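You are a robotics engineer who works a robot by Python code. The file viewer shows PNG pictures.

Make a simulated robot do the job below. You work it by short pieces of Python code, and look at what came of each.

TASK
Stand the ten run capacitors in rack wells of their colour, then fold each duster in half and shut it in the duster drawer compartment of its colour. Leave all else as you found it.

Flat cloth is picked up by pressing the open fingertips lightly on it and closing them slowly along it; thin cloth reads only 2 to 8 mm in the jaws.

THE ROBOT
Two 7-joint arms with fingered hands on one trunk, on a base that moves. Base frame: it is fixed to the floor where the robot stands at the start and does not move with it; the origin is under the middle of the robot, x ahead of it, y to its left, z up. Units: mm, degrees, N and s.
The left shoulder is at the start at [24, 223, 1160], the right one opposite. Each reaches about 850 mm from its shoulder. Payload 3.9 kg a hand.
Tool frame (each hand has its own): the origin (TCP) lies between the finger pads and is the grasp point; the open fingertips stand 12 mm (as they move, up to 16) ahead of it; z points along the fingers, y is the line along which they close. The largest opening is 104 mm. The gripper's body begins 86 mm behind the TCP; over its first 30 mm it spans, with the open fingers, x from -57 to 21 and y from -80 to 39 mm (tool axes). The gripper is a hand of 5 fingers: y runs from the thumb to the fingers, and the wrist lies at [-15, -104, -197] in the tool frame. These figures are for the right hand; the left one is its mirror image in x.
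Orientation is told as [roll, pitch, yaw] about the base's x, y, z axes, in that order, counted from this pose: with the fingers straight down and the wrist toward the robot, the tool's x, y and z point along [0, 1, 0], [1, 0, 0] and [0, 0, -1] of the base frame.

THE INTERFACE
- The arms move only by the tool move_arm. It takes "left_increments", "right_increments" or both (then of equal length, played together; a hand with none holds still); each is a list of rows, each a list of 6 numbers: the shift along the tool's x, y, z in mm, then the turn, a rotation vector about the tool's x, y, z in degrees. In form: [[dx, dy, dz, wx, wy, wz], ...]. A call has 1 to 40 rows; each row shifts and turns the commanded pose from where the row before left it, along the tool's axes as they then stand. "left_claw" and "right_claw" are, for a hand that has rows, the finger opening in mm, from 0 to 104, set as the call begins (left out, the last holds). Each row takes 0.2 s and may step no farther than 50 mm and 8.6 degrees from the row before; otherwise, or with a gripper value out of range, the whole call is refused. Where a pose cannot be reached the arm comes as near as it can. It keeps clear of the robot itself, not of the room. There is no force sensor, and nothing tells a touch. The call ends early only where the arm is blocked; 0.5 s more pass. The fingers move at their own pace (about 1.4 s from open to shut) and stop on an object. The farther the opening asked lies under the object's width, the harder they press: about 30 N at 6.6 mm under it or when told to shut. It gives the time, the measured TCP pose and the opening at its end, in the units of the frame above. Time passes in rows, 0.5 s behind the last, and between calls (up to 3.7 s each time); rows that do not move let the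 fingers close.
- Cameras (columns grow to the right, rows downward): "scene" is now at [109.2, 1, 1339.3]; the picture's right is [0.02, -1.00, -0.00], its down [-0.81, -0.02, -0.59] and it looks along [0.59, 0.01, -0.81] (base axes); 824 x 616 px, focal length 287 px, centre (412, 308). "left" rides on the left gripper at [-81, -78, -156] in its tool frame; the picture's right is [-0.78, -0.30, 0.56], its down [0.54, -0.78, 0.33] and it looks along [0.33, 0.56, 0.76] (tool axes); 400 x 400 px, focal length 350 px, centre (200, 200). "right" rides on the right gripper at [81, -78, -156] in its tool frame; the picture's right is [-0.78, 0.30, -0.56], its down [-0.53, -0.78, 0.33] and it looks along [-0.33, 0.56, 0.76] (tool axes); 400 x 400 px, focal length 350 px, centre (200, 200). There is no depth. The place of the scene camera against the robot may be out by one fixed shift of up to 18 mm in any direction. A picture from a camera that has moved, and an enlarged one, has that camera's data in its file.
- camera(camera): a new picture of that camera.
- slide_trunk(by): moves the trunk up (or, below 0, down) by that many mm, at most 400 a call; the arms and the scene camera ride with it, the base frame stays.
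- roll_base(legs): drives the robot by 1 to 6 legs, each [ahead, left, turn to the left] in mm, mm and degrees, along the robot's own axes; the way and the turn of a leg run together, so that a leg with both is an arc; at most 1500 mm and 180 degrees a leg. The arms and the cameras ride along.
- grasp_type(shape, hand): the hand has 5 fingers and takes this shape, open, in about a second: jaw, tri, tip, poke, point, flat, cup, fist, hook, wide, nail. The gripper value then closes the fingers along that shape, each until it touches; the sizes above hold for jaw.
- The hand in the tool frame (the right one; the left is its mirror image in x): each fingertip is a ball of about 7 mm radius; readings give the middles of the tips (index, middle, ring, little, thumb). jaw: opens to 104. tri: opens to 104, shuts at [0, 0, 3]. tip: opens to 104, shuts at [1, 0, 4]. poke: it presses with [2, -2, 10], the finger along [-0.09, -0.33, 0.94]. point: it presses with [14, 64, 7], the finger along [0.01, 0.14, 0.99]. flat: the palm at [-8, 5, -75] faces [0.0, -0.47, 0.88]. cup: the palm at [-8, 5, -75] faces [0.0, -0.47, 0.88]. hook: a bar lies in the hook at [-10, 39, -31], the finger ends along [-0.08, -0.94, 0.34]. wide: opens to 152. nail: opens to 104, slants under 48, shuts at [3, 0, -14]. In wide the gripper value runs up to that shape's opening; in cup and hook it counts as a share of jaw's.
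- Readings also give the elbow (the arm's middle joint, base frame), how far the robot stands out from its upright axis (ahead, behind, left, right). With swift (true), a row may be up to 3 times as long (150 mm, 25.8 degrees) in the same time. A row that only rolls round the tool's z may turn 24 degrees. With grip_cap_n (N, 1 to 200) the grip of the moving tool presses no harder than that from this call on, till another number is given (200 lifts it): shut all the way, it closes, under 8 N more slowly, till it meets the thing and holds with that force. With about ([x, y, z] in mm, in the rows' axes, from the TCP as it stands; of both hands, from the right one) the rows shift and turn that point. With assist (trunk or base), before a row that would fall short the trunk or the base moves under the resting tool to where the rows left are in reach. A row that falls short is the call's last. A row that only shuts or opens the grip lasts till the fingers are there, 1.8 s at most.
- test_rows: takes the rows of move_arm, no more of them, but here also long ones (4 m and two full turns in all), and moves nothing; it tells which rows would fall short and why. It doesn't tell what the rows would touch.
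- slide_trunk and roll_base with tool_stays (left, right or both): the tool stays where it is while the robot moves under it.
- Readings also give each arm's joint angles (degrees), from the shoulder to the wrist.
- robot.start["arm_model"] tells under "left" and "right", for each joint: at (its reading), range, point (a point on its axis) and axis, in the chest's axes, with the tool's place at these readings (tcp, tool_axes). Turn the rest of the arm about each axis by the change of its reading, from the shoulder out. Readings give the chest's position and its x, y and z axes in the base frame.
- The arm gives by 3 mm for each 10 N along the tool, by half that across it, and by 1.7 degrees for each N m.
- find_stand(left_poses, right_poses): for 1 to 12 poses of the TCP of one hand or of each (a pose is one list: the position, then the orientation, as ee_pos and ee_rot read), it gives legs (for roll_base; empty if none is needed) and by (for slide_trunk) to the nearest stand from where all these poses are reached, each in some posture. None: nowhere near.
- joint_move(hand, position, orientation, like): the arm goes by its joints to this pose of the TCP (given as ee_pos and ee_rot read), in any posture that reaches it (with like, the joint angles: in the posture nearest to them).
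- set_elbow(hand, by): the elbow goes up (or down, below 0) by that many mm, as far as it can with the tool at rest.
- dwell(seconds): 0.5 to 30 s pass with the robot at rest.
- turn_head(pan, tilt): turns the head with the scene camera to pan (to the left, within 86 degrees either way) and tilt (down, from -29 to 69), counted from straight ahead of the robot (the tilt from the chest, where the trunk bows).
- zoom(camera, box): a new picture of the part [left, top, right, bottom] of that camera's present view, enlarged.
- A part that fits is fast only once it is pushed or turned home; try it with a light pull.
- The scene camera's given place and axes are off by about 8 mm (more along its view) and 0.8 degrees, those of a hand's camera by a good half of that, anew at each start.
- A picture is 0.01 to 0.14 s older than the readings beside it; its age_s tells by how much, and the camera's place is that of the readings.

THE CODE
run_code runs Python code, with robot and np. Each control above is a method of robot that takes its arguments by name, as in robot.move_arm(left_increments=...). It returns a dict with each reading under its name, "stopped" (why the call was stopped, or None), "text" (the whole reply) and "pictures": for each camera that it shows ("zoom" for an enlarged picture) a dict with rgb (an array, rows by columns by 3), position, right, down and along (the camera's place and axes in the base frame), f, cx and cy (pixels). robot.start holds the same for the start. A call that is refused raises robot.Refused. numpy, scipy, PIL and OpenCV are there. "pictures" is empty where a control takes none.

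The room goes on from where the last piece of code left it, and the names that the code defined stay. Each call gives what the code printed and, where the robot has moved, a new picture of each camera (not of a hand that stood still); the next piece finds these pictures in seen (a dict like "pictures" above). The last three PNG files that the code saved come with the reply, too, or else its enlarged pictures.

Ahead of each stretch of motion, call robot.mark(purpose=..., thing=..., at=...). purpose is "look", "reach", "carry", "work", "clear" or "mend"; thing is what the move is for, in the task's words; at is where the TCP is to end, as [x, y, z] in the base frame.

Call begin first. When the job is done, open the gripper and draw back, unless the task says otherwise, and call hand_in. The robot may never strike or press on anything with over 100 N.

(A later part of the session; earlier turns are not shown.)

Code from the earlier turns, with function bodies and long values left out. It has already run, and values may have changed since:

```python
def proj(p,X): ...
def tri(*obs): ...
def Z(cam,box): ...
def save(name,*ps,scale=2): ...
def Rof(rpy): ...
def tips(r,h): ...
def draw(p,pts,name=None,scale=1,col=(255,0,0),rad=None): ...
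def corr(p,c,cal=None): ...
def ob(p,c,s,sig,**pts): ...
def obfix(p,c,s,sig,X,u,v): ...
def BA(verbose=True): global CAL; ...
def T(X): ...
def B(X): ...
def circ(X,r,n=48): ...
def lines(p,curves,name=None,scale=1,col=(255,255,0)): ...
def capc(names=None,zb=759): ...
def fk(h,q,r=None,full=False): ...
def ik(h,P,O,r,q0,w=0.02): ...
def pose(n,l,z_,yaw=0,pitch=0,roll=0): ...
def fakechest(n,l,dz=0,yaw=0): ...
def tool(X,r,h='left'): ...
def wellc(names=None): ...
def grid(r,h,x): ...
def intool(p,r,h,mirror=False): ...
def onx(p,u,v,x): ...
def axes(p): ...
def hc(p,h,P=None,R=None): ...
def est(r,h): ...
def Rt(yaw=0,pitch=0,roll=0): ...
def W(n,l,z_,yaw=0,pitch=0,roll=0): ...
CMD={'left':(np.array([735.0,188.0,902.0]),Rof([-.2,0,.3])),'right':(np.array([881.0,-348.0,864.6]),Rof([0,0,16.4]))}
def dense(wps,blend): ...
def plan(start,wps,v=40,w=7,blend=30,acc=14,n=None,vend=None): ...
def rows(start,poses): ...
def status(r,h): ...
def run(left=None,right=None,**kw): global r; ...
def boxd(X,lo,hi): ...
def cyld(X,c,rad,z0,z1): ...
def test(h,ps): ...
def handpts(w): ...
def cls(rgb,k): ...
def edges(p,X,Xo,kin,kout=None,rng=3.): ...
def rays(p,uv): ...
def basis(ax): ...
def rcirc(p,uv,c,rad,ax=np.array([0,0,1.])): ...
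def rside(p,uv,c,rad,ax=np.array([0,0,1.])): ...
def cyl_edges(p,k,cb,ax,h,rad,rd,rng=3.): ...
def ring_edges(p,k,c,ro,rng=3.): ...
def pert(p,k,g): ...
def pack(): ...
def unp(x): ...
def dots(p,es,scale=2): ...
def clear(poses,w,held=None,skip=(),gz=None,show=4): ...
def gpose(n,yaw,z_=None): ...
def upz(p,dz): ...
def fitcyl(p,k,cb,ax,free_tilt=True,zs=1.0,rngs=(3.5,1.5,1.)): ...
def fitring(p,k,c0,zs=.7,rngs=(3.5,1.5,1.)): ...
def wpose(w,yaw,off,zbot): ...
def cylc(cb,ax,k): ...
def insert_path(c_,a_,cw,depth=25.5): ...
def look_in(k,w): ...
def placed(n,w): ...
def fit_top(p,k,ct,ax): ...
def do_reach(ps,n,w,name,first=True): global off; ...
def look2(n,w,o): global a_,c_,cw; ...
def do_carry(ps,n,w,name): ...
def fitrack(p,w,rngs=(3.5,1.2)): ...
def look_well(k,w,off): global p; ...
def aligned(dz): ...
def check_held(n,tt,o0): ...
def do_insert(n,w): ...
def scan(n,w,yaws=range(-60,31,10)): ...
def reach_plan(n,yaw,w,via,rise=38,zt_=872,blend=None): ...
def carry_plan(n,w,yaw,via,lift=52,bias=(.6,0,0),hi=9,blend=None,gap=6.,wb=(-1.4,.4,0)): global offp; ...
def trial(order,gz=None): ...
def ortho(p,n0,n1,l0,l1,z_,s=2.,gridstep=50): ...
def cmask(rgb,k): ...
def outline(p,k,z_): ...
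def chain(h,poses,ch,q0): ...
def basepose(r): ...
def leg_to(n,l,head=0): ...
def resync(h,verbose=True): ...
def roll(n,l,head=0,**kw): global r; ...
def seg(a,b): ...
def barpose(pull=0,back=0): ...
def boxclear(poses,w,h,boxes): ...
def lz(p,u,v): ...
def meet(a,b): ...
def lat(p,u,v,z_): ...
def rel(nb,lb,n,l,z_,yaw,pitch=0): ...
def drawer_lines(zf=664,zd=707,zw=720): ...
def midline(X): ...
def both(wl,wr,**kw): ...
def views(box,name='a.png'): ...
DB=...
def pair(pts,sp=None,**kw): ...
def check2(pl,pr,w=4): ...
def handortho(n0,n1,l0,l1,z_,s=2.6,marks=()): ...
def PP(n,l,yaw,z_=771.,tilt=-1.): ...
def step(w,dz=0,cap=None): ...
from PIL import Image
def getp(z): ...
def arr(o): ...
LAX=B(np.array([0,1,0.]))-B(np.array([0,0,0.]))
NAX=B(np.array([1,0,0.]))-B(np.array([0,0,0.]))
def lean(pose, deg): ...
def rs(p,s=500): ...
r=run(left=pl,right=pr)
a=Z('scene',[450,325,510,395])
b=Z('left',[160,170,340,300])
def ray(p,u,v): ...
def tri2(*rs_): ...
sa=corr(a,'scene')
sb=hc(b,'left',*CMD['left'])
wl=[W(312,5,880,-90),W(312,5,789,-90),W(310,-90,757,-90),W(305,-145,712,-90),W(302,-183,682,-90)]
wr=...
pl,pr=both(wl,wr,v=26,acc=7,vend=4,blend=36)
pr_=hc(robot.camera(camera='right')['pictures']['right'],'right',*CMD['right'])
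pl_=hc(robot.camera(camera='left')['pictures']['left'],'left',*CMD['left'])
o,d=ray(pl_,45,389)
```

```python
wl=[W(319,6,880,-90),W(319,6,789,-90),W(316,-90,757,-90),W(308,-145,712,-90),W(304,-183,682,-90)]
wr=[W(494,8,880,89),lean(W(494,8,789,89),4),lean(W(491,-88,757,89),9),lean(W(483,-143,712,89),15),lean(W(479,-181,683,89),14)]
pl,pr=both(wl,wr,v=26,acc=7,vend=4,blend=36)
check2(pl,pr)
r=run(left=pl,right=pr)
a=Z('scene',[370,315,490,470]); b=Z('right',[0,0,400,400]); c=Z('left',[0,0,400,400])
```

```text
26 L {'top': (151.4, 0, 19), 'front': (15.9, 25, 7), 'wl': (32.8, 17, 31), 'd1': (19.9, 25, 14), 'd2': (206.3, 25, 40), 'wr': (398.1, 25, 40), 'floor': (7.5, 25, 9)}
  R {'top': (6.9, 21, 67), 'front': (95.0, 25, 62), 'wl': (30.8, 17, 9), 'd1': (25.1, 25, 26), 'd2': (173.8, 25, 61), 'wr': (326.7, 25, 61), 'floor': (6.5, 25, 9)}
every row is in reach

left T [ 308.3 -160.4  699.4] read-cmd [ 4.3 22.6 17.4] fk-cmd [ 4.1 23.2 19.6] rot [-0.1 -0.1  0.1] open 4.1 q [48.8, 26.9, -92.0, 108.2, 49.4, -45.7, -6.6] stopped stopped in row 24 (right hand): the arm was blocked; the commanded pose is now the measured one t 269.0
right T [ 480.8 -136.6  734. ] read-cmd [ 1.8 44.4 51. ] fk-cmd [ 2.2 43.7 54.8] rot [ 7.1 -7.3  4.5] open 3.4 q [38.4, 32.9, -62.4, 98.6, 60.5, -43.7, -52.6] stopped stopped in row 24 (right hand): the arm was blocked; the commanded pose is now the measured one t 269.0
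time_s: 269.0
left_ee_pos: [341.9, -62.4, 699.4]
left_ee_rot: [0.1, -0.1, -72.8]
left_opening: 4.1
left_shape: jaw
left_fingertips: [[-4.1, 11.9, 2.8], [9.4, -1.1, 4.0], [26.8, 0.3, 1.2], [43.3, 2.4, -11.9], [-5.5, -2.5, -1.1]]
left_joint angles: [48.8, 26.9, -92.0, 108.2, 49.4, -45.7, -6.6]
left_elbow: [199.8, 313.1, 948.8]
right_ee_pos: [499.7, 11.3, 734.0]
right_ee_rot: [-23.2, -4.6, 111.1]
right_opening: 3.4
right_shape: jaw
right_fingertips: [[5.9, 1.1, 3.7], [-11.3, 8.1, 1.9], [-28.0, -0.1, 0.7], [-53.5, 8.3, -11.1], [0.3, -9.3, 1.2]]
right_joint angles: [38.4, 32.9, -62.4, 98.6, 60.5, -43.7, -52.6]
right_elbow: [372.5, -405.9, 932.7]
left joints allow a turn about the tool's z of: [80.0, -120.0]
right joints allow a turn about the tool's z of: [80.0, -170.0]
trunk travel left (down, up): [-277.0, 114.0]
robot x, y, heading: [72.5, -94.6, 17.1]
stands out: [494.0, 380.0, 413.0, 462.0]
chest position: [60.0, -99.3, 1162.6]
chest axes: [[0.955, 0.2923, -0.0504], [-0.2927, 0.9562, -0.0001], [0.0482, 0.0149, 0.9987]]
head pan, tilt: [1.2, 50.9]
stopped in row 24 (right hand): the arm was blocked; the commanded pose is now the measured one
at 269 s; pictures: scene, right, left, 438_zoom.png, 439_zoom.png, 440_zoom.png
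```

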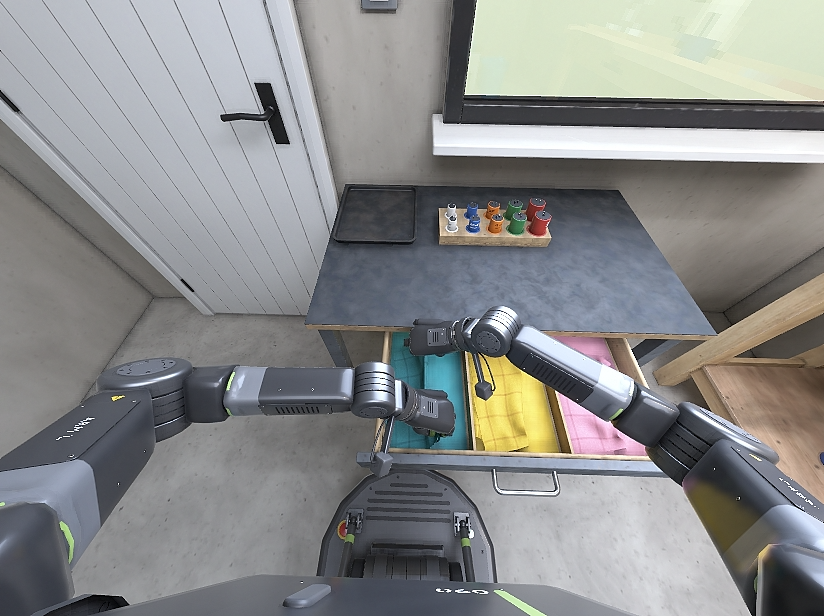

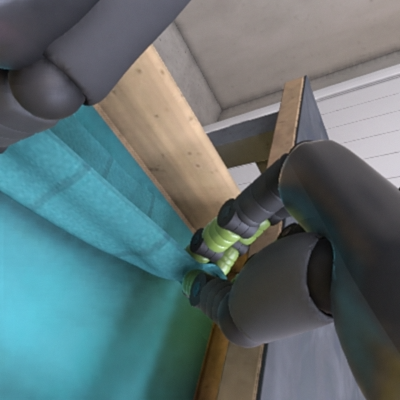

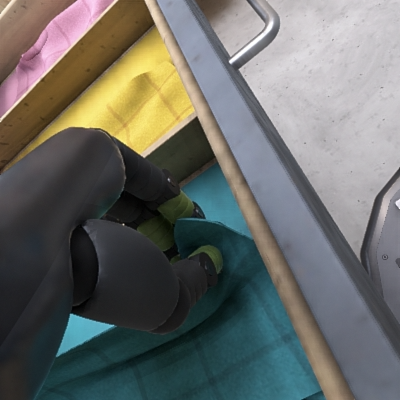

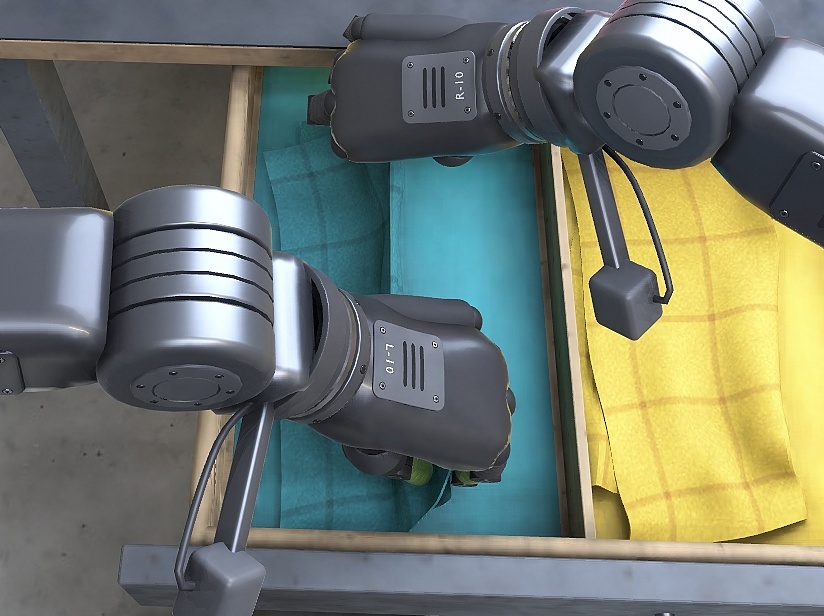

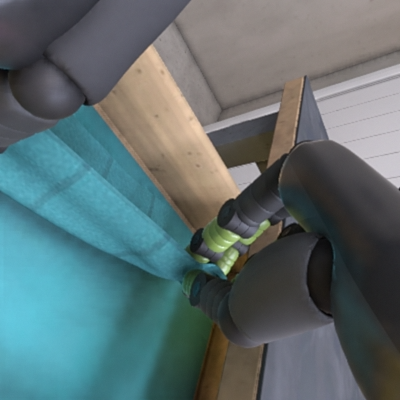

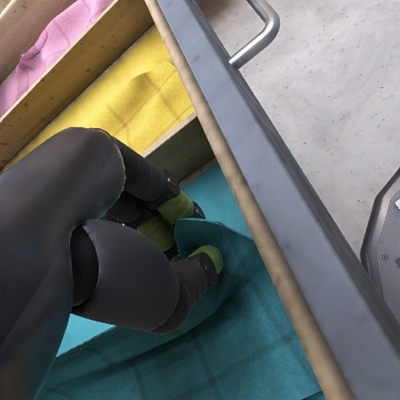

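```python
resync('left'); resync('right')
print({h:np.round(T(CMD[h][0]),1) for h in CMD})
robot.mark(purpose='mend',thing='cyan duster',at=[float(x) for x in B(np.array([466,-142,738.]))])
c0=CMD['right']
sh=lambda p,dn,dl,dz:(p[0]+dn*NAX+dl*LAX+np.array([0,0,dz]),p[1])
ps=[sh(c0,-2,0,5),sh(c0,-7,-1,8),sh(c0,-13,-3,8),sh(c0,-15,-5,5)]
r=run(right=ps)
print(r['right_fingertips'],np.round([T(t) for t in tips(r,'right')],1))
a=Z('scene',[370,300,490,390])
```

```text
left T [ 308.3 -160.4  699.4] read-cmd [-0.2 -0.3 -0.3] fk-cmd [-0.4  0.3  1.8] rot [ 0.  0. -0.] open 4.1 q [48.8, 26.9, -92.0, 108.2, 49.4, -45.7, -6.6] stopped stopped in row 24 (right hand): the arm was blocked; the commanded pose is now the measured one t 269.0
right T [ 480.8 -136.6  734. ] read-cmd [-0.6  0.4 -1.9] fk-cmd [-0.2 -0.4  1.9] rot [0. 0. 0.] open 3.4 q [38.4, 32.9, -62.4, 98.6, 60.5, -43.7, -52.6] stopped stopped in row 24 (right hand): the arm was blocked; the commanded pose is now the measured one t 269.0
{'left': array([ 308.5, -160.1,  699.7]), 'right': array([ 481.4, -136.9,  735.9])}
right T [ 464.7 -145.8  731.6] read-cmd [-1.8 -3.9 -9.3] fk-cmd [-2.8 -3.6 -7.3] rot [-2.   2.3 -1. ] open 2.5 q [37.4, 34.3, -62.4, 100.9, 59.3, -45.8, -49.0] stopped None t 270.6
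[[8.6, -0.1, 2.7], [-11.3, 8.1, 1.9], [-28.0, -0.1, 0.7], [-42.8, 2.5, -12.0], [-0.8, -11.5, 2.3]] [[ 457.5 -145.9  726.1]
 [ 475.5 -137.3  734.2]
 [ 491.2 -145.2  740.6]
 [ 500.6 -143.2  757.8]
 [ 466.8 -157.1  729. ]]
at 271 s; pictures: scene, right, 443_zoom.png
```

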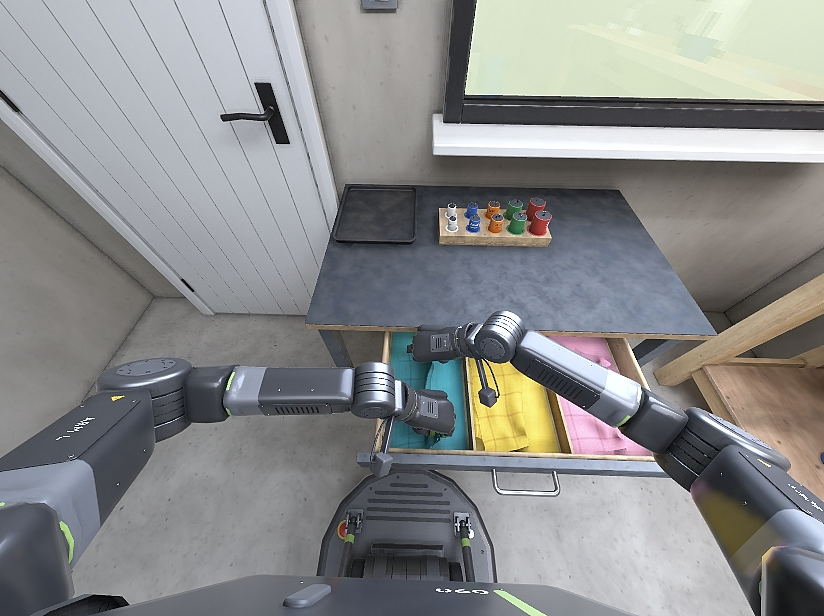

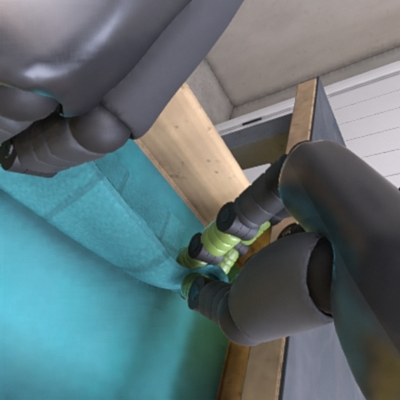

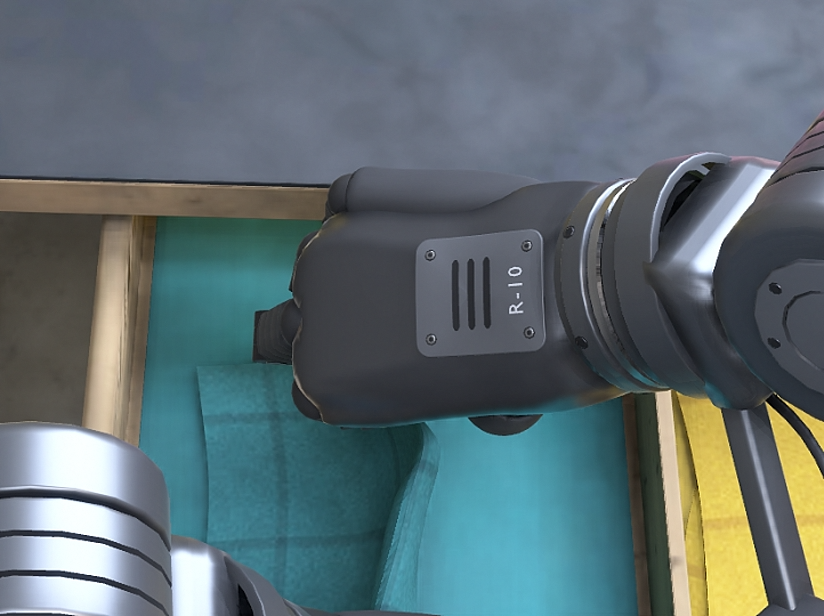

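```python
resync('right')
R_=CMD['right'][1]; print(np.round(T(CMD['right'][0]+100*R_[:,2])-T(CMD['right'][0]),1),np.round(T(CMD['right'][0]+100*R_[:,1])-T(CMD['right'][0]),1))
pa=Z('scene',[375,320,485,465]); b=Z('left',[150,170,370,400])
o1=ortho(corr(pa,'scene'),240,560,-260,-30,667,s=2.4,gridstep=20)
o2=ortho(hc(b,'left',*CMD['left']),240,560,-260,-30,667,s=2.4,gridstep=20)
Image.fromarray(np.hstack([o1,o2])).save('o.png')
Image.fromarray(rs(b,700)).save('o2.png')
```

```text
right T [ 464.7 -145.8  731.6] read-cmd [ 0.1 -0.1 -1. ] fk-cmd [-0.9  0.1  1. ] rot [ 0.  0. -0.] open 2.5 q [37.4, 34.3, -62.4, 100.9, 59.3, -45.8, -49.0] stopped None t 270.6
[ 34.4   7.4 -93.6] [-4.8 99.7  6.1]
at 271 s; pictures: o.png, o2.png
```

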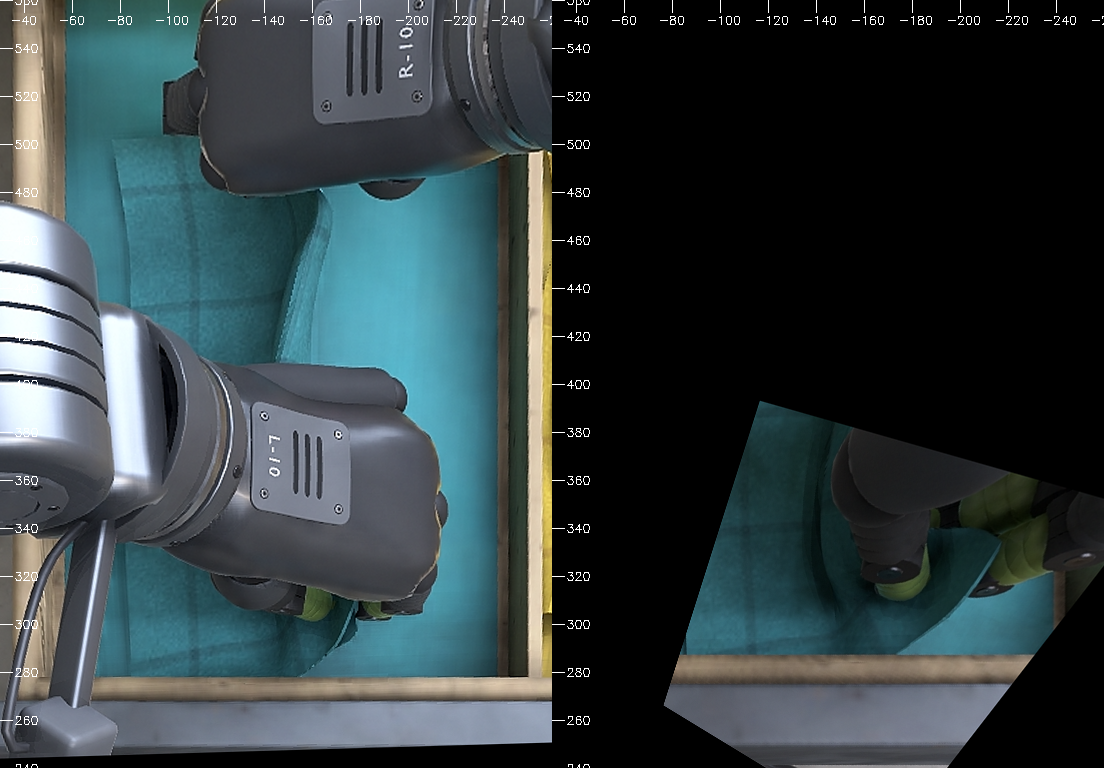

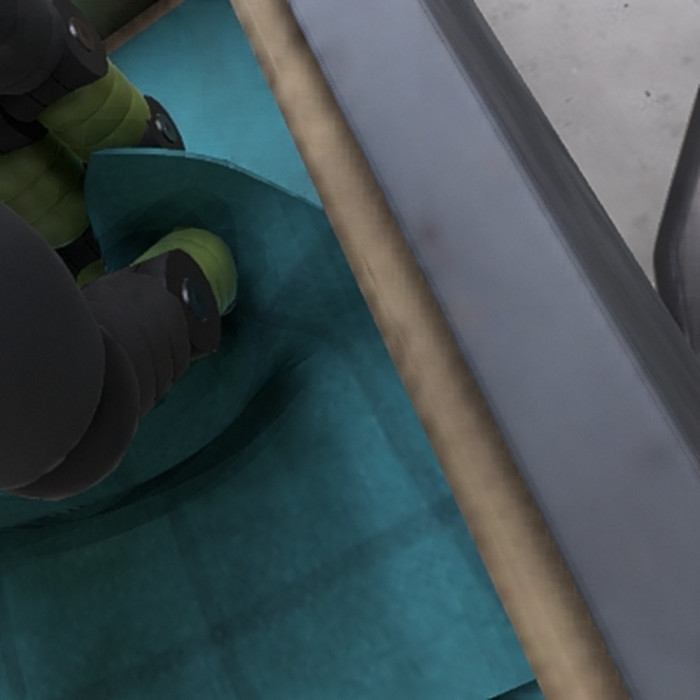

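```python
robot.mark(purpose='carry',thing='cyan duster',at=[float(x) for x in B(np.array([312,-184,682.]))])
wl=[W(309,-170,692,-90),W(312,-184,682,-90)]
wr=[lean(W(469,-165,706,89),21),lean(W(480,-182,685,89),22)]
pl,pr=both(wl,wr,v=14,acc=6,vend=4,blend=20)
LF=np.array([[-43,5,-12,7],[-45,20,-24,8.5],[-46,32,-38,9],[-48,38,-55,9],[-49,35,-75,10],[-28,3,0,7]])
def lfclear(ps):
    m=1e9
    for P,R in ps:
        for q in LF:
            X=T(P+R@q[:3]); d=np.linalg.norm([max(526-X[0],0),max(736-X[2],0,X[2]-759)])-q[3]; m=min(m,d)
    return round(m,1)
print(len(pl),lfclear(pr))
check2(pl,pr)
if lfclear(pr)>5:
    r=run(left=pl,right=pr)
    print(r['right_fingertips'])
    pa=Z('scene',[375,320,485,465]); b=Z('left',[150,170,370,400]); c=Z('right',[0,50,350,400])
```

```text
7 8.1
7 L {'top': (160.0, 6, 36), 'front': (20.6, 0, 7), 'wl': (71.7, 0, 25), 'd1': (19.0, 6, 15), 'd2': (205.3, 6, 40), 'wr': (397.1, 6, 40), 'floor': (7.5, 6, 9)}
  R {'top': (15.7, 6, 67), 'front': (72.0, 6, 62), 'wl': (69.5, 0, 16), 'd1': (24.2, 6, 26), 'd2': (169.6, 6, 61), 'wr': (323.8, 6, 61), 'floor': (7.4, 6, 9)}
every row is in reach

left T [ 309.5 -182.4  680.9] read-cmd [-2.5  1.6 -1.1] fk-cmd [-3.4  1.   1. ] rot [ 0.  -0.1  0. ] open 3.0 q [47.4, 22.2, -92.4, 102.4, 48.6, -44.5, -7.2] stopped None t 272.8
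right T [ 480.1 -180.9  685.4] read-cmd [0.1 1.1 0.4] fk-cmd [-1.7  2.   2.2] rot [ 0.3 -0.1 -0.1] open 2.2 q [34.7, 35.1, -63.0, 94.7, 56.3, -40.4, -51.3] stopped None t 272.8
[[5.6, -0.3, 3.0], [-11.4, 6.7, 2.1], [-28.0, -0.1, 0.7], [-42.8, 2.5, -12.0], [-0.8, -11.5, 2.3]]
at 273 s; pictures: scene, right, left, 449_zoom.png, 450_zoom.png, 451_zoom.png
```

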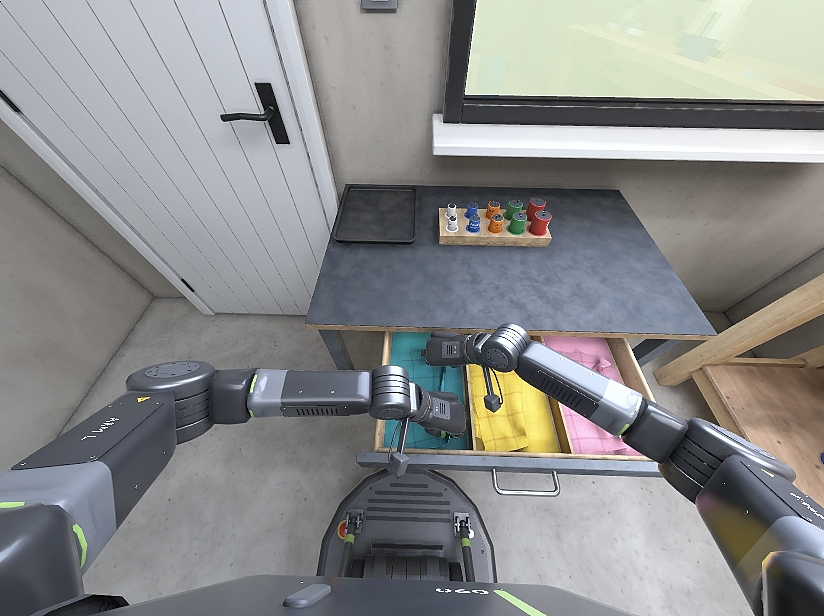

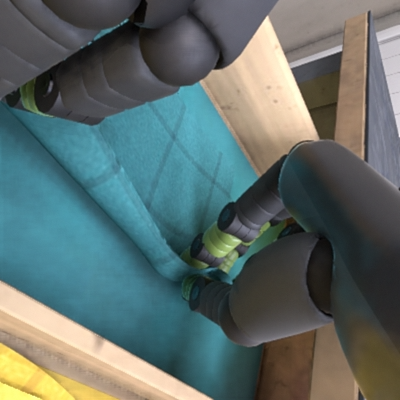

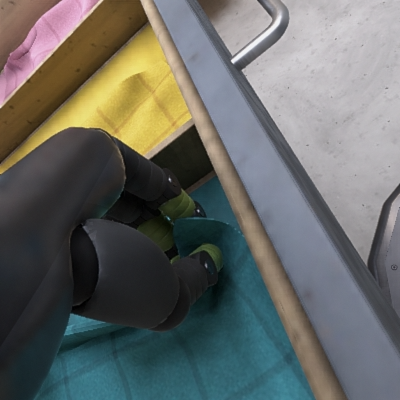

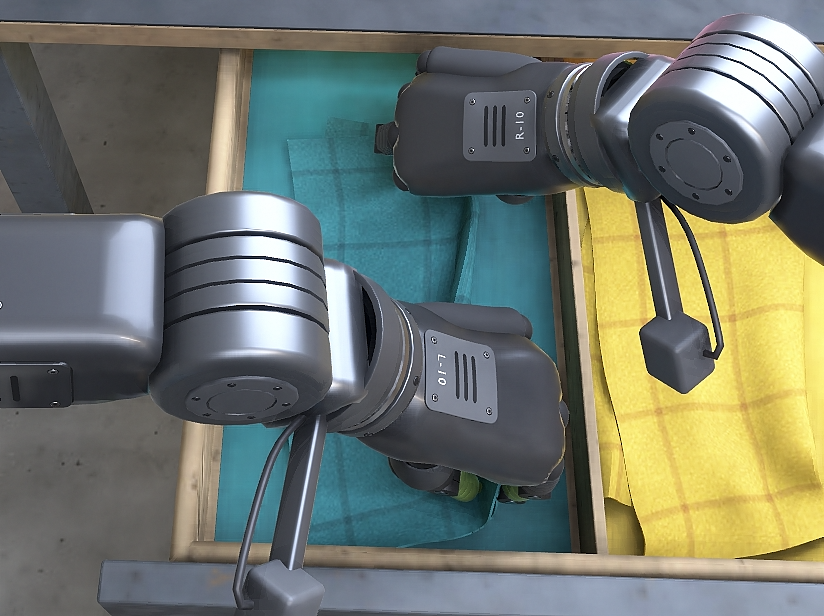

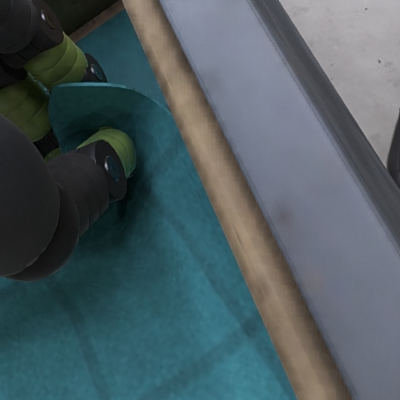

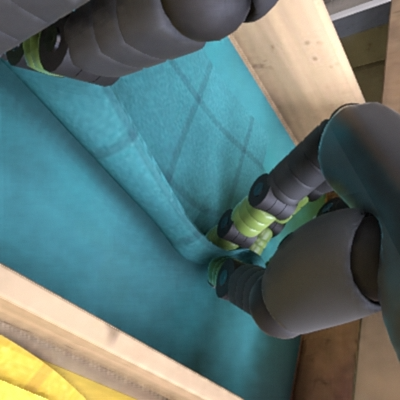

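```python
robot.mark(purpose='clear',thing='cyan duster',at=[float(x) for x in B(np.array([415,-520,815.]))])
wl=[W(312,-184,735,-90),W(310,-165,805,-88),W(290,40,860,-60)]
wr=[lean(W(464,-182,728,89),21),lean(W(450,-195,800,85),14),W(415,-520,815,0,-8,0)]
pl,pr=both(wl,wr,v=38,acc=11,blend=35,w=8)
print(len(pl),lfclear(pr)); check2(pl,pr,34)
print(np.round(T(pr[-1][0]+100*pr[-1][1][:,2])-T(pr[-1][0]),1))
r=run(left=[CMD['left']]*3+pl,right=[CMD['right']]*3+pr,left_claw=34,right_claw=34)
pa=Z('scene',[375,320,485,465])
Image.fromarray(ortho(corr(pa,'scene'),240,570,-260,-30,667,s=2.4,gridstep=20)).save('o.png')
```

```text
17 7.8
17 L {'top': (160.2, 0, 36), 'front': (23.9, 2, 7), 'wl': (83.5, 0, 24), 'd1': (12.4, 0, 16), 'd2': (205.9, 0, 14), 'wr': (397.5, 0, 40), 'floor': (12.4, 0, 9)}
  R {'top': (18.4, 0, 67), 'front': (76.2, 0, 62), 'wl': (82.1, 0, 14), 'd1': (19.1, 0, 28), 'd2': (90.4, 11, 31), 'wr': (133.8, 16, 19), 'floor': (15.5, 0, 9)}
left hand would fall short: row 13, 14, 15, 16 (row 13: joint 4 at its end (1 is at the shoulder); short by 6.0 mm and 1.0 degrees; the last pose is in reach with the trunk moved by 50.0 mm; with assist the robot looks for a place from which the rows are in reach)

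[ 13.9  -0.  -99. ]
left T [294.7 -10.8 844.6] read-cmd [  4.7 -50.8 -15.4] fk-cmd [  2.8 -50.  -13.3] rot [ 0.   0.1 -7. ] open 35.8 q [51.4, 60.8, -77.6, 143.7, 49.5, -55.5, 16.3] stopped None t 277.7
right T [ 421.4 -442.9  810.6] read-cmd [ 6.4 77.1 -4.4] fk-cmd [ 5.3 77.1 -3.6] rot [-3.  -2.4 19.4] open 34.9 q [-7.9, 81.8, -21.3, 125.0, 28.0, -31.4, 43.9] stopped None t 277.7
at 278 s; pictures: scene, right, left, o.png
```

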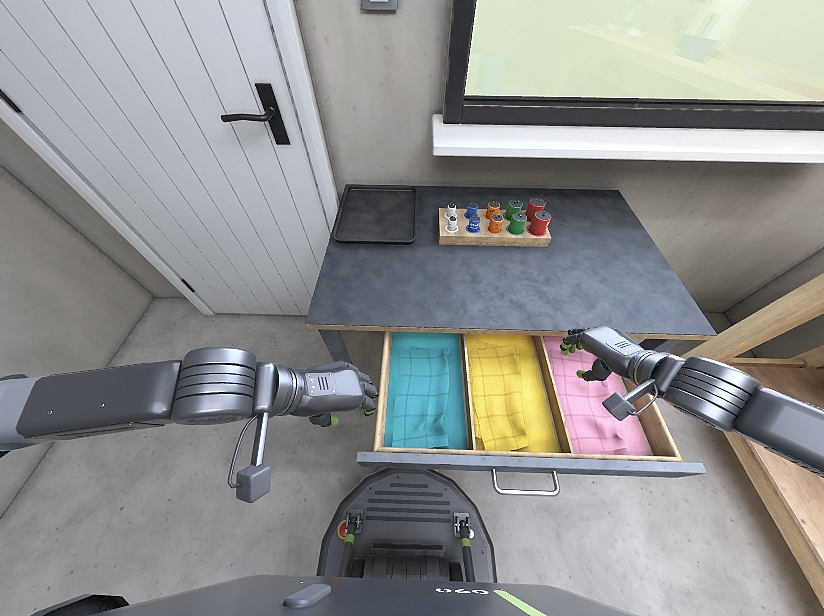

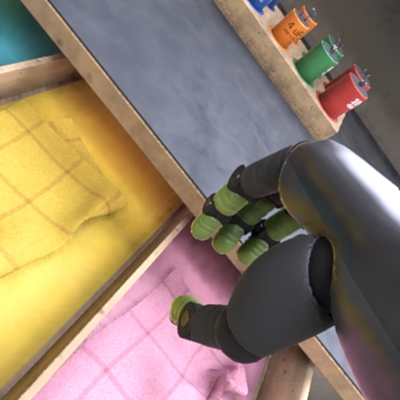

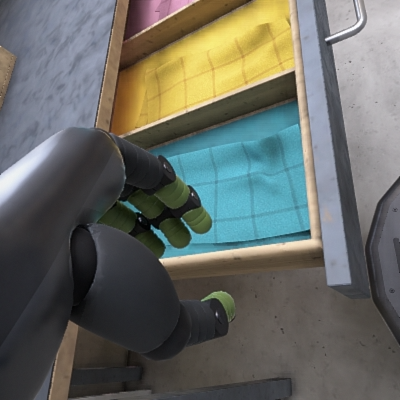

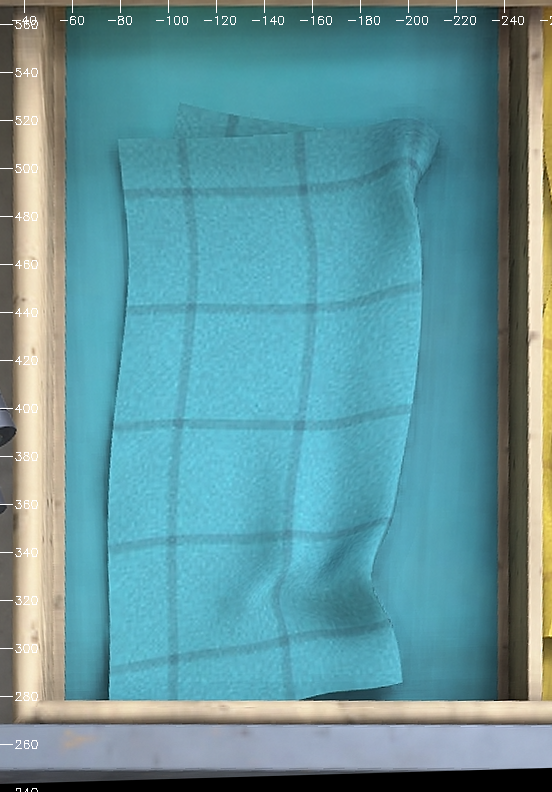

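```python
print(r['text'])
for i in (11,12,13,14): print(i,np.round(T(pl[i][0]),1),np.round(T(pr[i][0]),1))
```

```text
time_s: 277.7
left_ee_pos: [284.8, 76.6, 844.6]
left_ee_rot: [-0.1, 0.1, -49.9]
left_opening: 35.8
left_shape: jaw
left_fingertips: [[-5.7, 24.4, 4.5], [11.3, 24.1, 4.8], [27.9, 25.0, 0.6], [42.3, 25.7, -12.0], [-0.2, -25.8, 2.6]]
left_joint angles: [51.4, 60.8, -77.6, 143.7, 49.5, -55.5, 16.3]
left_elbow: [76.0, 431.9, 1048.6]
left hand out of reach, approached as far as the arm can: row 16 (row 16: joint 4 at its end (1 is at the shoulder); short by 4.0 mm and 1.0 degrees)
right_ee_pos: [533.3, -298.9, 810.6]
right_ee_rot: [-3.8, -8.8, 37.1]
right_opening: 34.9
right_shape: jaw
right_fingertips: [[5.8, 23.5, 3.5], [-11.4, 24.1, 4.5], [-27.9, 23.8, -0.5], [-42.9, 27.3, -12.2], [-0.1, -24.9, 3.6]]
right_joint angles: [-7.9, 81.8, -21.3, 125.0, 28.0, -31.4, 43.9]
right_elbow: [263.1, -608.3, 1106.6]
left joints allow a turn about the tool's z of: [260.0, 0.0]
right joints allow a turn about the tool's z of: [130.0, -10.0]
trunk travel left (down, up): [-277.0, 114.0]
robot x, y, heading: [72.7, -92.7, 17.3]
stands out: [440.0, 381.0, 565.0, 619.0]
chest position: [56.7, -100.6, 1162.5]
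chest axes: [[0.9547, 0.2935, -0.0482], [-0.2938, 0.9559, 0.0007], [0.0463, 0.0135, 0.9988]]
head pan, tilt: [1.2, 50.9]
11 [297.  -32.  840.7] [ 426.5 -413.7  810.1]
12 [294.7  -7.9 847.2] [ 423.2 -443.9  811.5]
13 [292.8  11.5 852.4] [ 420.  -474.   812.9]
14 [291.4  25.9 856.2] [ 417.4 -497.9  814. ]
at 278 s; pictures: none, as the robot has not moved
```

```python
CMD['left']=pl[12]; CMD['right']=pr[12]
robot.mark(purpose='mend',thing='pink duster',at=[float(x) for x in B(np.array([462,-556,683.]))])
r=robot.grasp_type(shape='point',hand='right')
print(r['right_fingertips'],r['right_opening']); status(r,'right')
pa=Z('scene',[545,315,665,425]); b=Z('right',[100,140,400,400])
```

```text
[[14.2, 59.8, 2.0], [-9.2, -7.1, -55.3], [-25.6, -11.0, -57.0], [-37.0, -10.0, -63.0], [18.9, 32.8, -26.8]] 0.3
right T [ 421.4 -443.1  810.7] read-cmd [-1.8  0.9 -0.8] fk-cmd [-2.9  0.9 -0.1] rot [ 0.2 -0.3 -0.1] open 0.3 q [-7.9, 81.8, -21.3, 125.0, 28.0, -31.4, 43.9] stopped None t 279.3
at 279 s; pictures: scene, right, 458_zoom.png, 459_zoom.png
```

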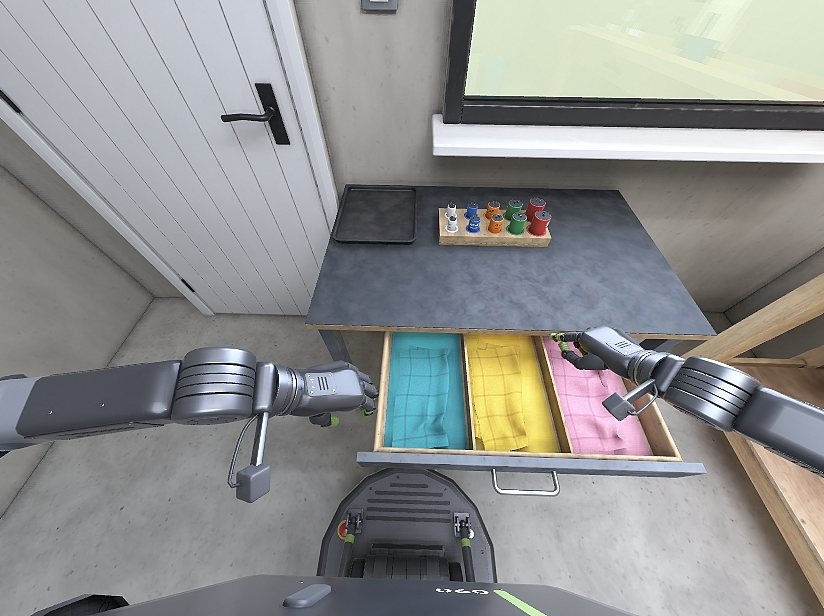

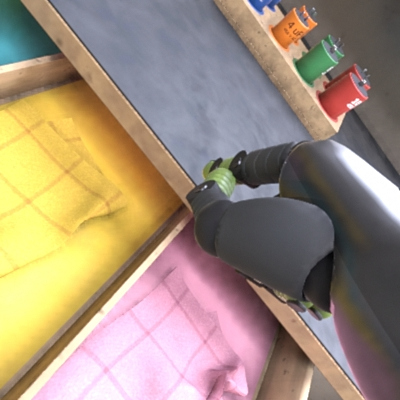

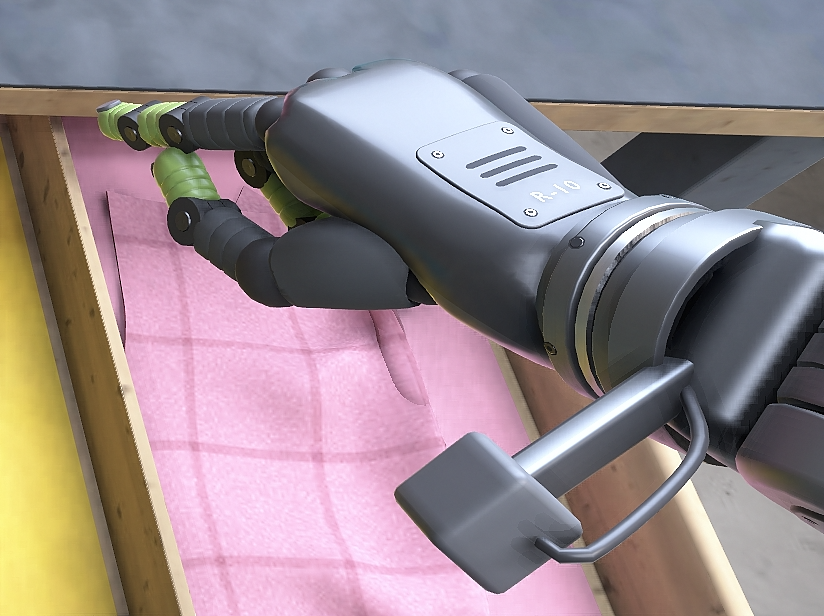

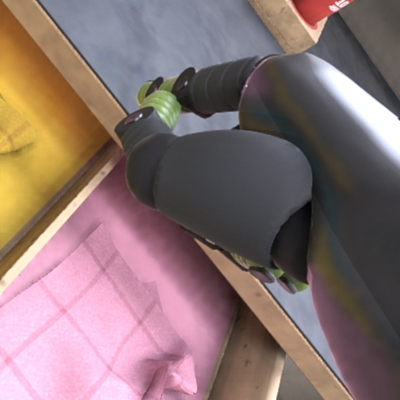

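```python
TIP=np.array([14.,62.,0.5])
def tipose(n,l,z,yaw=5,pitch=16,roll=0):
    R=W(0,0,0,yaw,-pitch,roll)[1]
    return (B(np.array([n,l,z],float))-R@TIP,R)
PT=np.array([[14,62,0,7],[14,58,-25,8],[14,54,-50,9],[14,51,-63,10],[14,49,-75,11],[14,42,-90,13],[-5,35,-85,12],[-25,33,-85,12],[-47,28,-80,11],[-47,25,-60,10],[-10,25,-35,9],[-28,22,-35,9],[-45,20,-42,9],[-45,-5,-40,9],[-28,-5,-35,9],[19,33,-27,8],[20,10,-35,10],[15,-25,-55,15],[10,-38,-90,16],[-45,-35,-110,14],[-48,0,-95,11],[81,-78,-156,28],[-15,-104,-197,48],[-15,-65,-150,42]],float)
def ptclear(ps,skip0=True):
    out={}
    for k,(lo,hi) in DB.items():
        m=(1e9,0,0)
        for i,(P,R) in enumerate(ps):
            for j,q in enumerate(PT):
                if k=='floor' and j==0: continue
                X=T(P+R@q[:3]); d=np.linalg.norm(np.maximum(np.maximum(np.array(lo)-X,X-np.array(hi)),0))-q[3]
                if d<m[0]: m=(round(float(d),1),i,j)
        out[k]=m
    return out
print(np.round(T(CMD['right'][0]+CMD['right'][1]@TIP),1))
ps=plan(CMD['right'],[tipose(498,-535,795),tipose(506,-542,725),tipose(521,-542,686)],v=30,acc=9,blend=30,vend=5)
print(len(ps),ptclear(ps))
print(ptclear([tipose(524,-542,672),tipose(531,-510,672),tipose(531,-480,672)]))
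print(test('right',ps+[tipose(524,-542,672),tipose(531,-510,672),tipose(531,-480,672)]))
```

```text
[ 476.2 -409.7  819.2]
12 {'top': (13.8, 7, 0), 'front': (57.5, 11, 22), 'wl': (370.8, 0, 0), 'd1': (196.0, 0, 0), 'd2': (74.6, 11, 21), 'wr': (16.6, 9, 13), 'floor': (28.7, 11, 14)}
{'top': (13.7, 1, 3), 'front': (46.2, 0, 22), 'wl': (354.1, 2, 21), 'd1': (169.3, 2, 21), 'd2': (26.2, 2, 16), 'wr': (15.7, 0, 9), 'floor': (14.7, 2, 14)}
every row is in reach
right fingertips at the last pose, as now bent (base frame): [[647.0, -301.0, 669.0], [581.0, -353.0, 705.0], [583.0, -369.0, 705.0], [587.0, -381.0, 711.0], [614.0, -310.0, 689.0]]
None
at 279 s; pictures: scene
```

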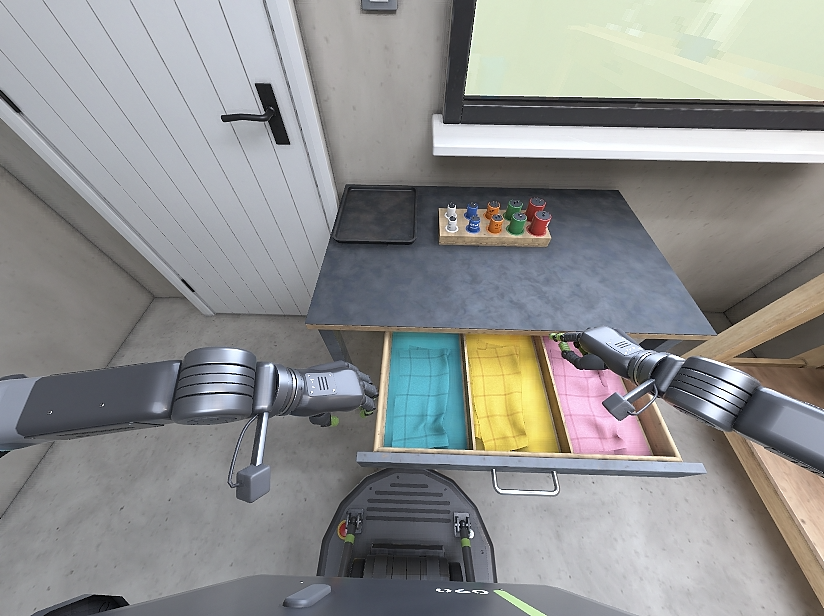

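```python
TIP=np.array([14.2,60.,2.0])
ps=plan(CMD['right'],[tipose(497,-535,795),tipose(505,-542,725),tipose(521,-542,684)],v=30,acc=9,blend=30,vend=5)
print(ptclear(ps))
r=run(right=ps)
print(r['right_fingertips'],np.round(T(tips(r,'right')[0]),1))
pa=Z('scene',[560,325,620,370]); b=Z('right',[140,110,280,250])
Image.fromarray(ortho(corr(pa,'scene'),470,560,-620,-460,667,s=6,gridstep=10)).save('o.png')
Image.fromarray(pa['rgb']).save('o2.png')
Image.fromarray(rs(b,600)).save('o3.png')
```

```text
{'top': (12.8, 7, 0), 'front': (58.1, 11, 22), 'wl': (370.9, 0, 0), 'd1': (196.1, 0, 0), 'd2': (74.7, 11, 21), 'wr': (16.6, 11, 13), 'floor': (28.7, 11, 14)}
right T [ 464.4 -560.5  666.9] read-cmd [ 0.2  0.8 -2.5] fk-cmd [-1.4  1.8 -0.1] rot [ 0.1 -0.3 -0.1] open 0.3 q [-2.8, 63.4, -30.3, 87.1, -2.0, -6.9, 66.2] stopped None t 282.3
[[12.7, 59.2, 3.1], [-9.3, -7.6, -56.7], [-25.4, -10.5, -62.3], [-36.8, -9.3, -67.4], [17.9, 30.5, -26.8]] [ 520.8 -542.9  680.5]
at 282 s; pictures: scene, right, o.png, o2.png, o3.png
```

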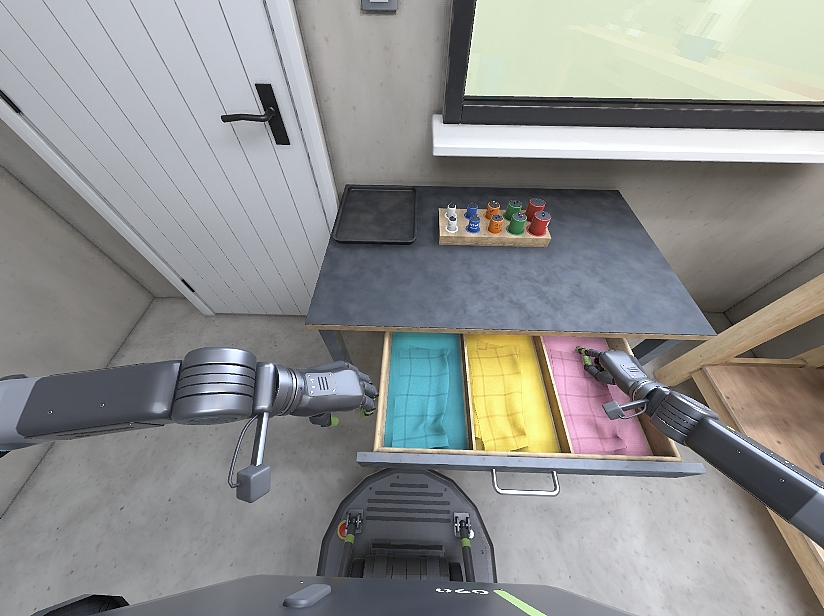

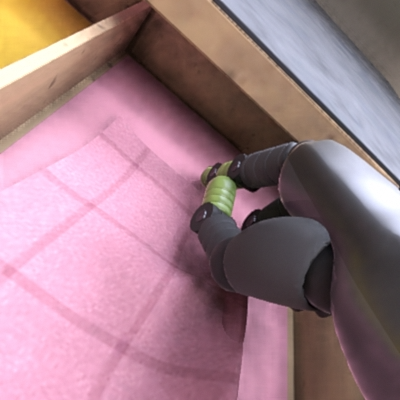

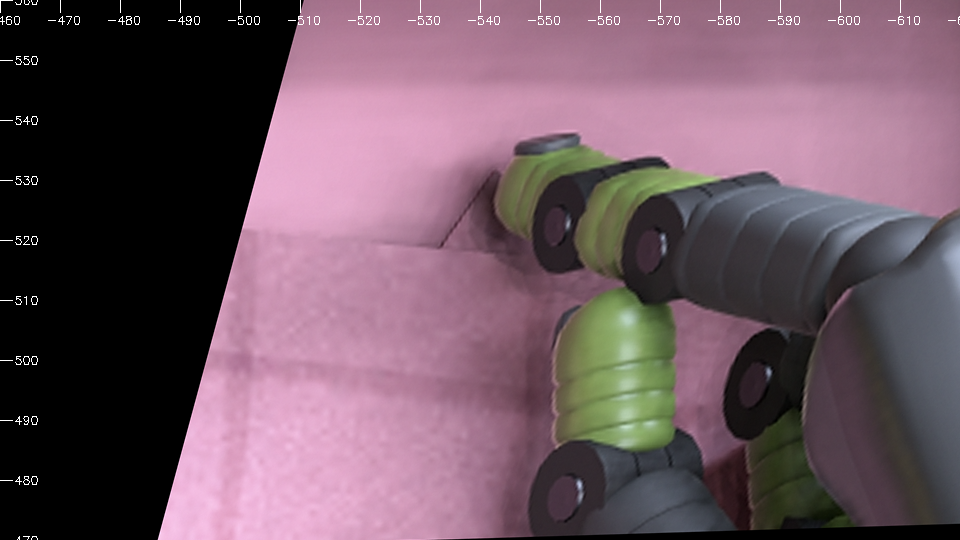

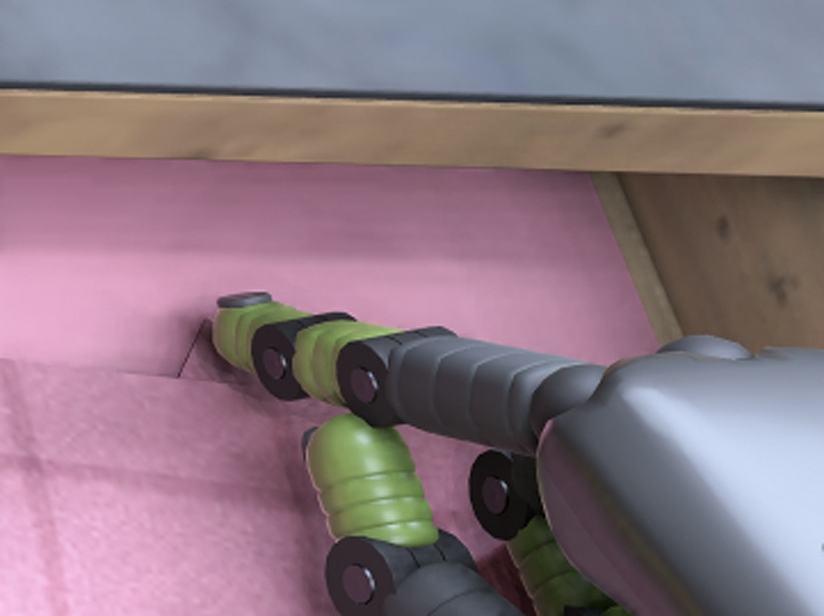

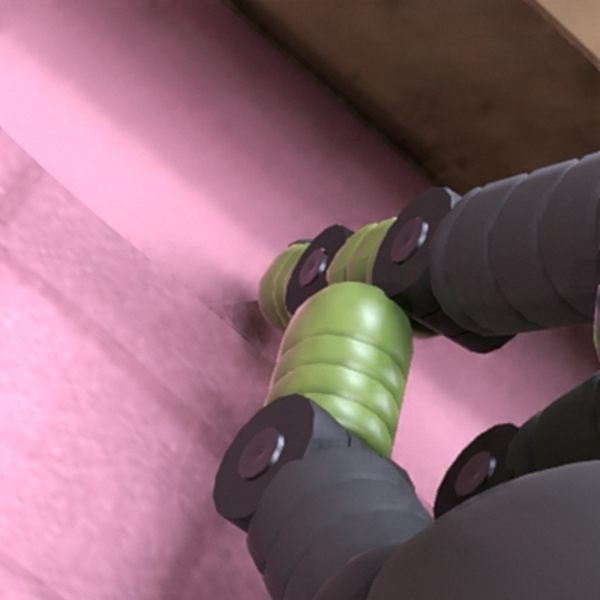

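```python
pts=[(524.5,-543.5,679),(525.5,-543.5,675.5),(525.5,-543.5,674),(526.5,-540,674),(529,-533,674),(531,-524,674),(532,-514,674),(532,-507,674)]
ps=[tipose(*p) for p in pts]
print(ptclear(ps))
r=run(right=ps)
print(r['right_fingertips'],np.round(T(tips(r,'right')[0]),1))
pa=Z('scene',[540,320,630,395]); b=Z('right',[40,80,300,340])
Image.fromarray(ortho(corr(pa,'scene'),420,560,-630,-430,667,s=4.5,gridstep=10)).save('o.png')
Image.fromarray(rs(b,600)).save('o3.png')
```

```text
{'top': (10.5, 6, 3), 'front': (51.1, 2, 22), 'wl': (381.5, 7, 21), 'd1': (195.9, 7, 21), 'd2': (53.3, 7, 16), 'wr': (14.4, 2, 9), 'floor': (18.7, 7, 14)}
right T [ 473.6 -525.   657.8] read-cmd [-1.7  1.2 -1.6] fk-cmd [-1.4  1.   0.7] rot [ 0.1 -0.3 -0.3] open 0.3 q [0.5, 59.4, -32.9, 88.4, -2.6, -11.7, 64.2] stopped None t 284.3
[[14.1, 63.4, 0.5], [-9.3, -7.6, -56.7], [-25.4, -10.5, -62.3], [-36.8, -9.3, -67.4], [17.9, 30.5, -26.8]] [ 533.2 -506.   675.1]
at 284 s; pictures: scene, right, o.png, o3.png
```

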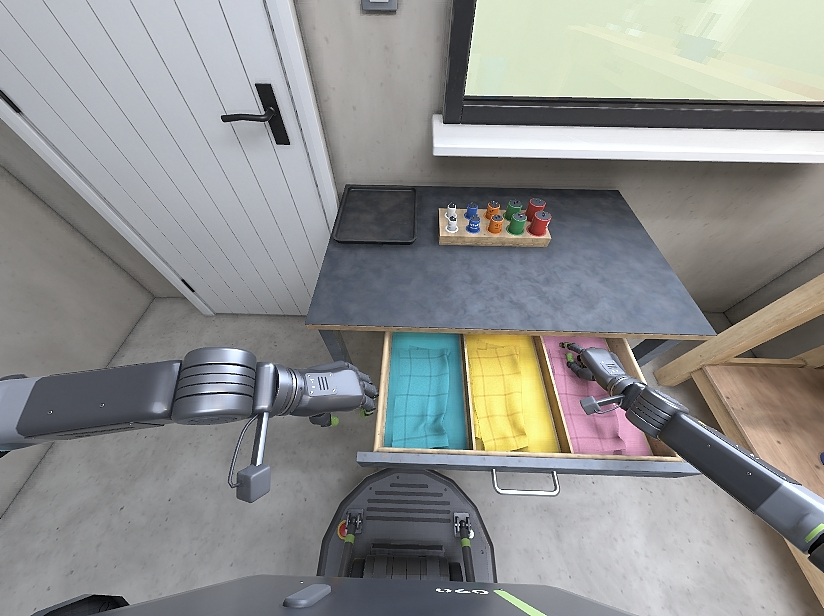

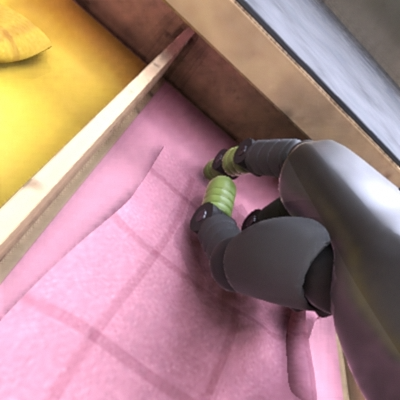

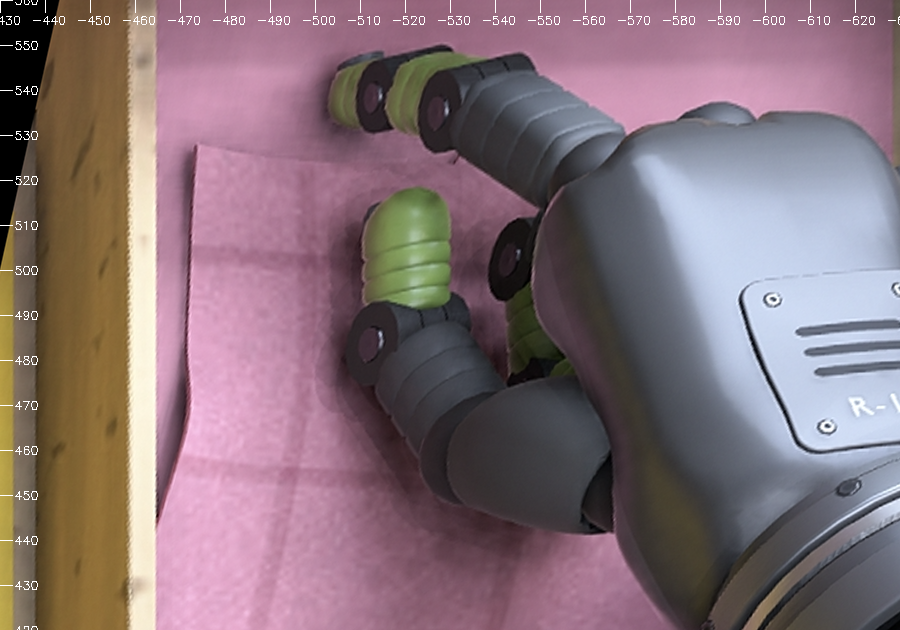

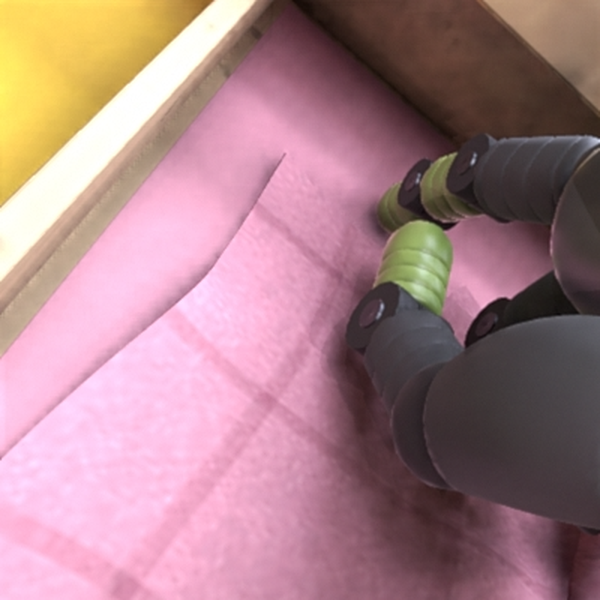

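```python
TIP=np.array([14.1,63.5,0.5])
b=Z('right',[190,150,290,250])
o=ortho(hc(b,'right',*CMD['right']),490,560,-580,-490,667,s=8,gridstep=10)
import cv2
def boost(im):
    g=im.astype(float); m=cv2.GaussianBlur(g,(0,0),25); return np.clip(128+3*(cv2.GaussianBlur(g,(0,0),1.5)-m),0,255).astype(np.uint8)
Image.fromarray(np.hstack([o,boost(o)])).save('o.png')
print(np.round(T(CMD['right'][0]+CMD['right'][1]@TIP),1))
```

```text
[ 534.9 -506.8  676.4]
at 284 s; pictures: o.png
```

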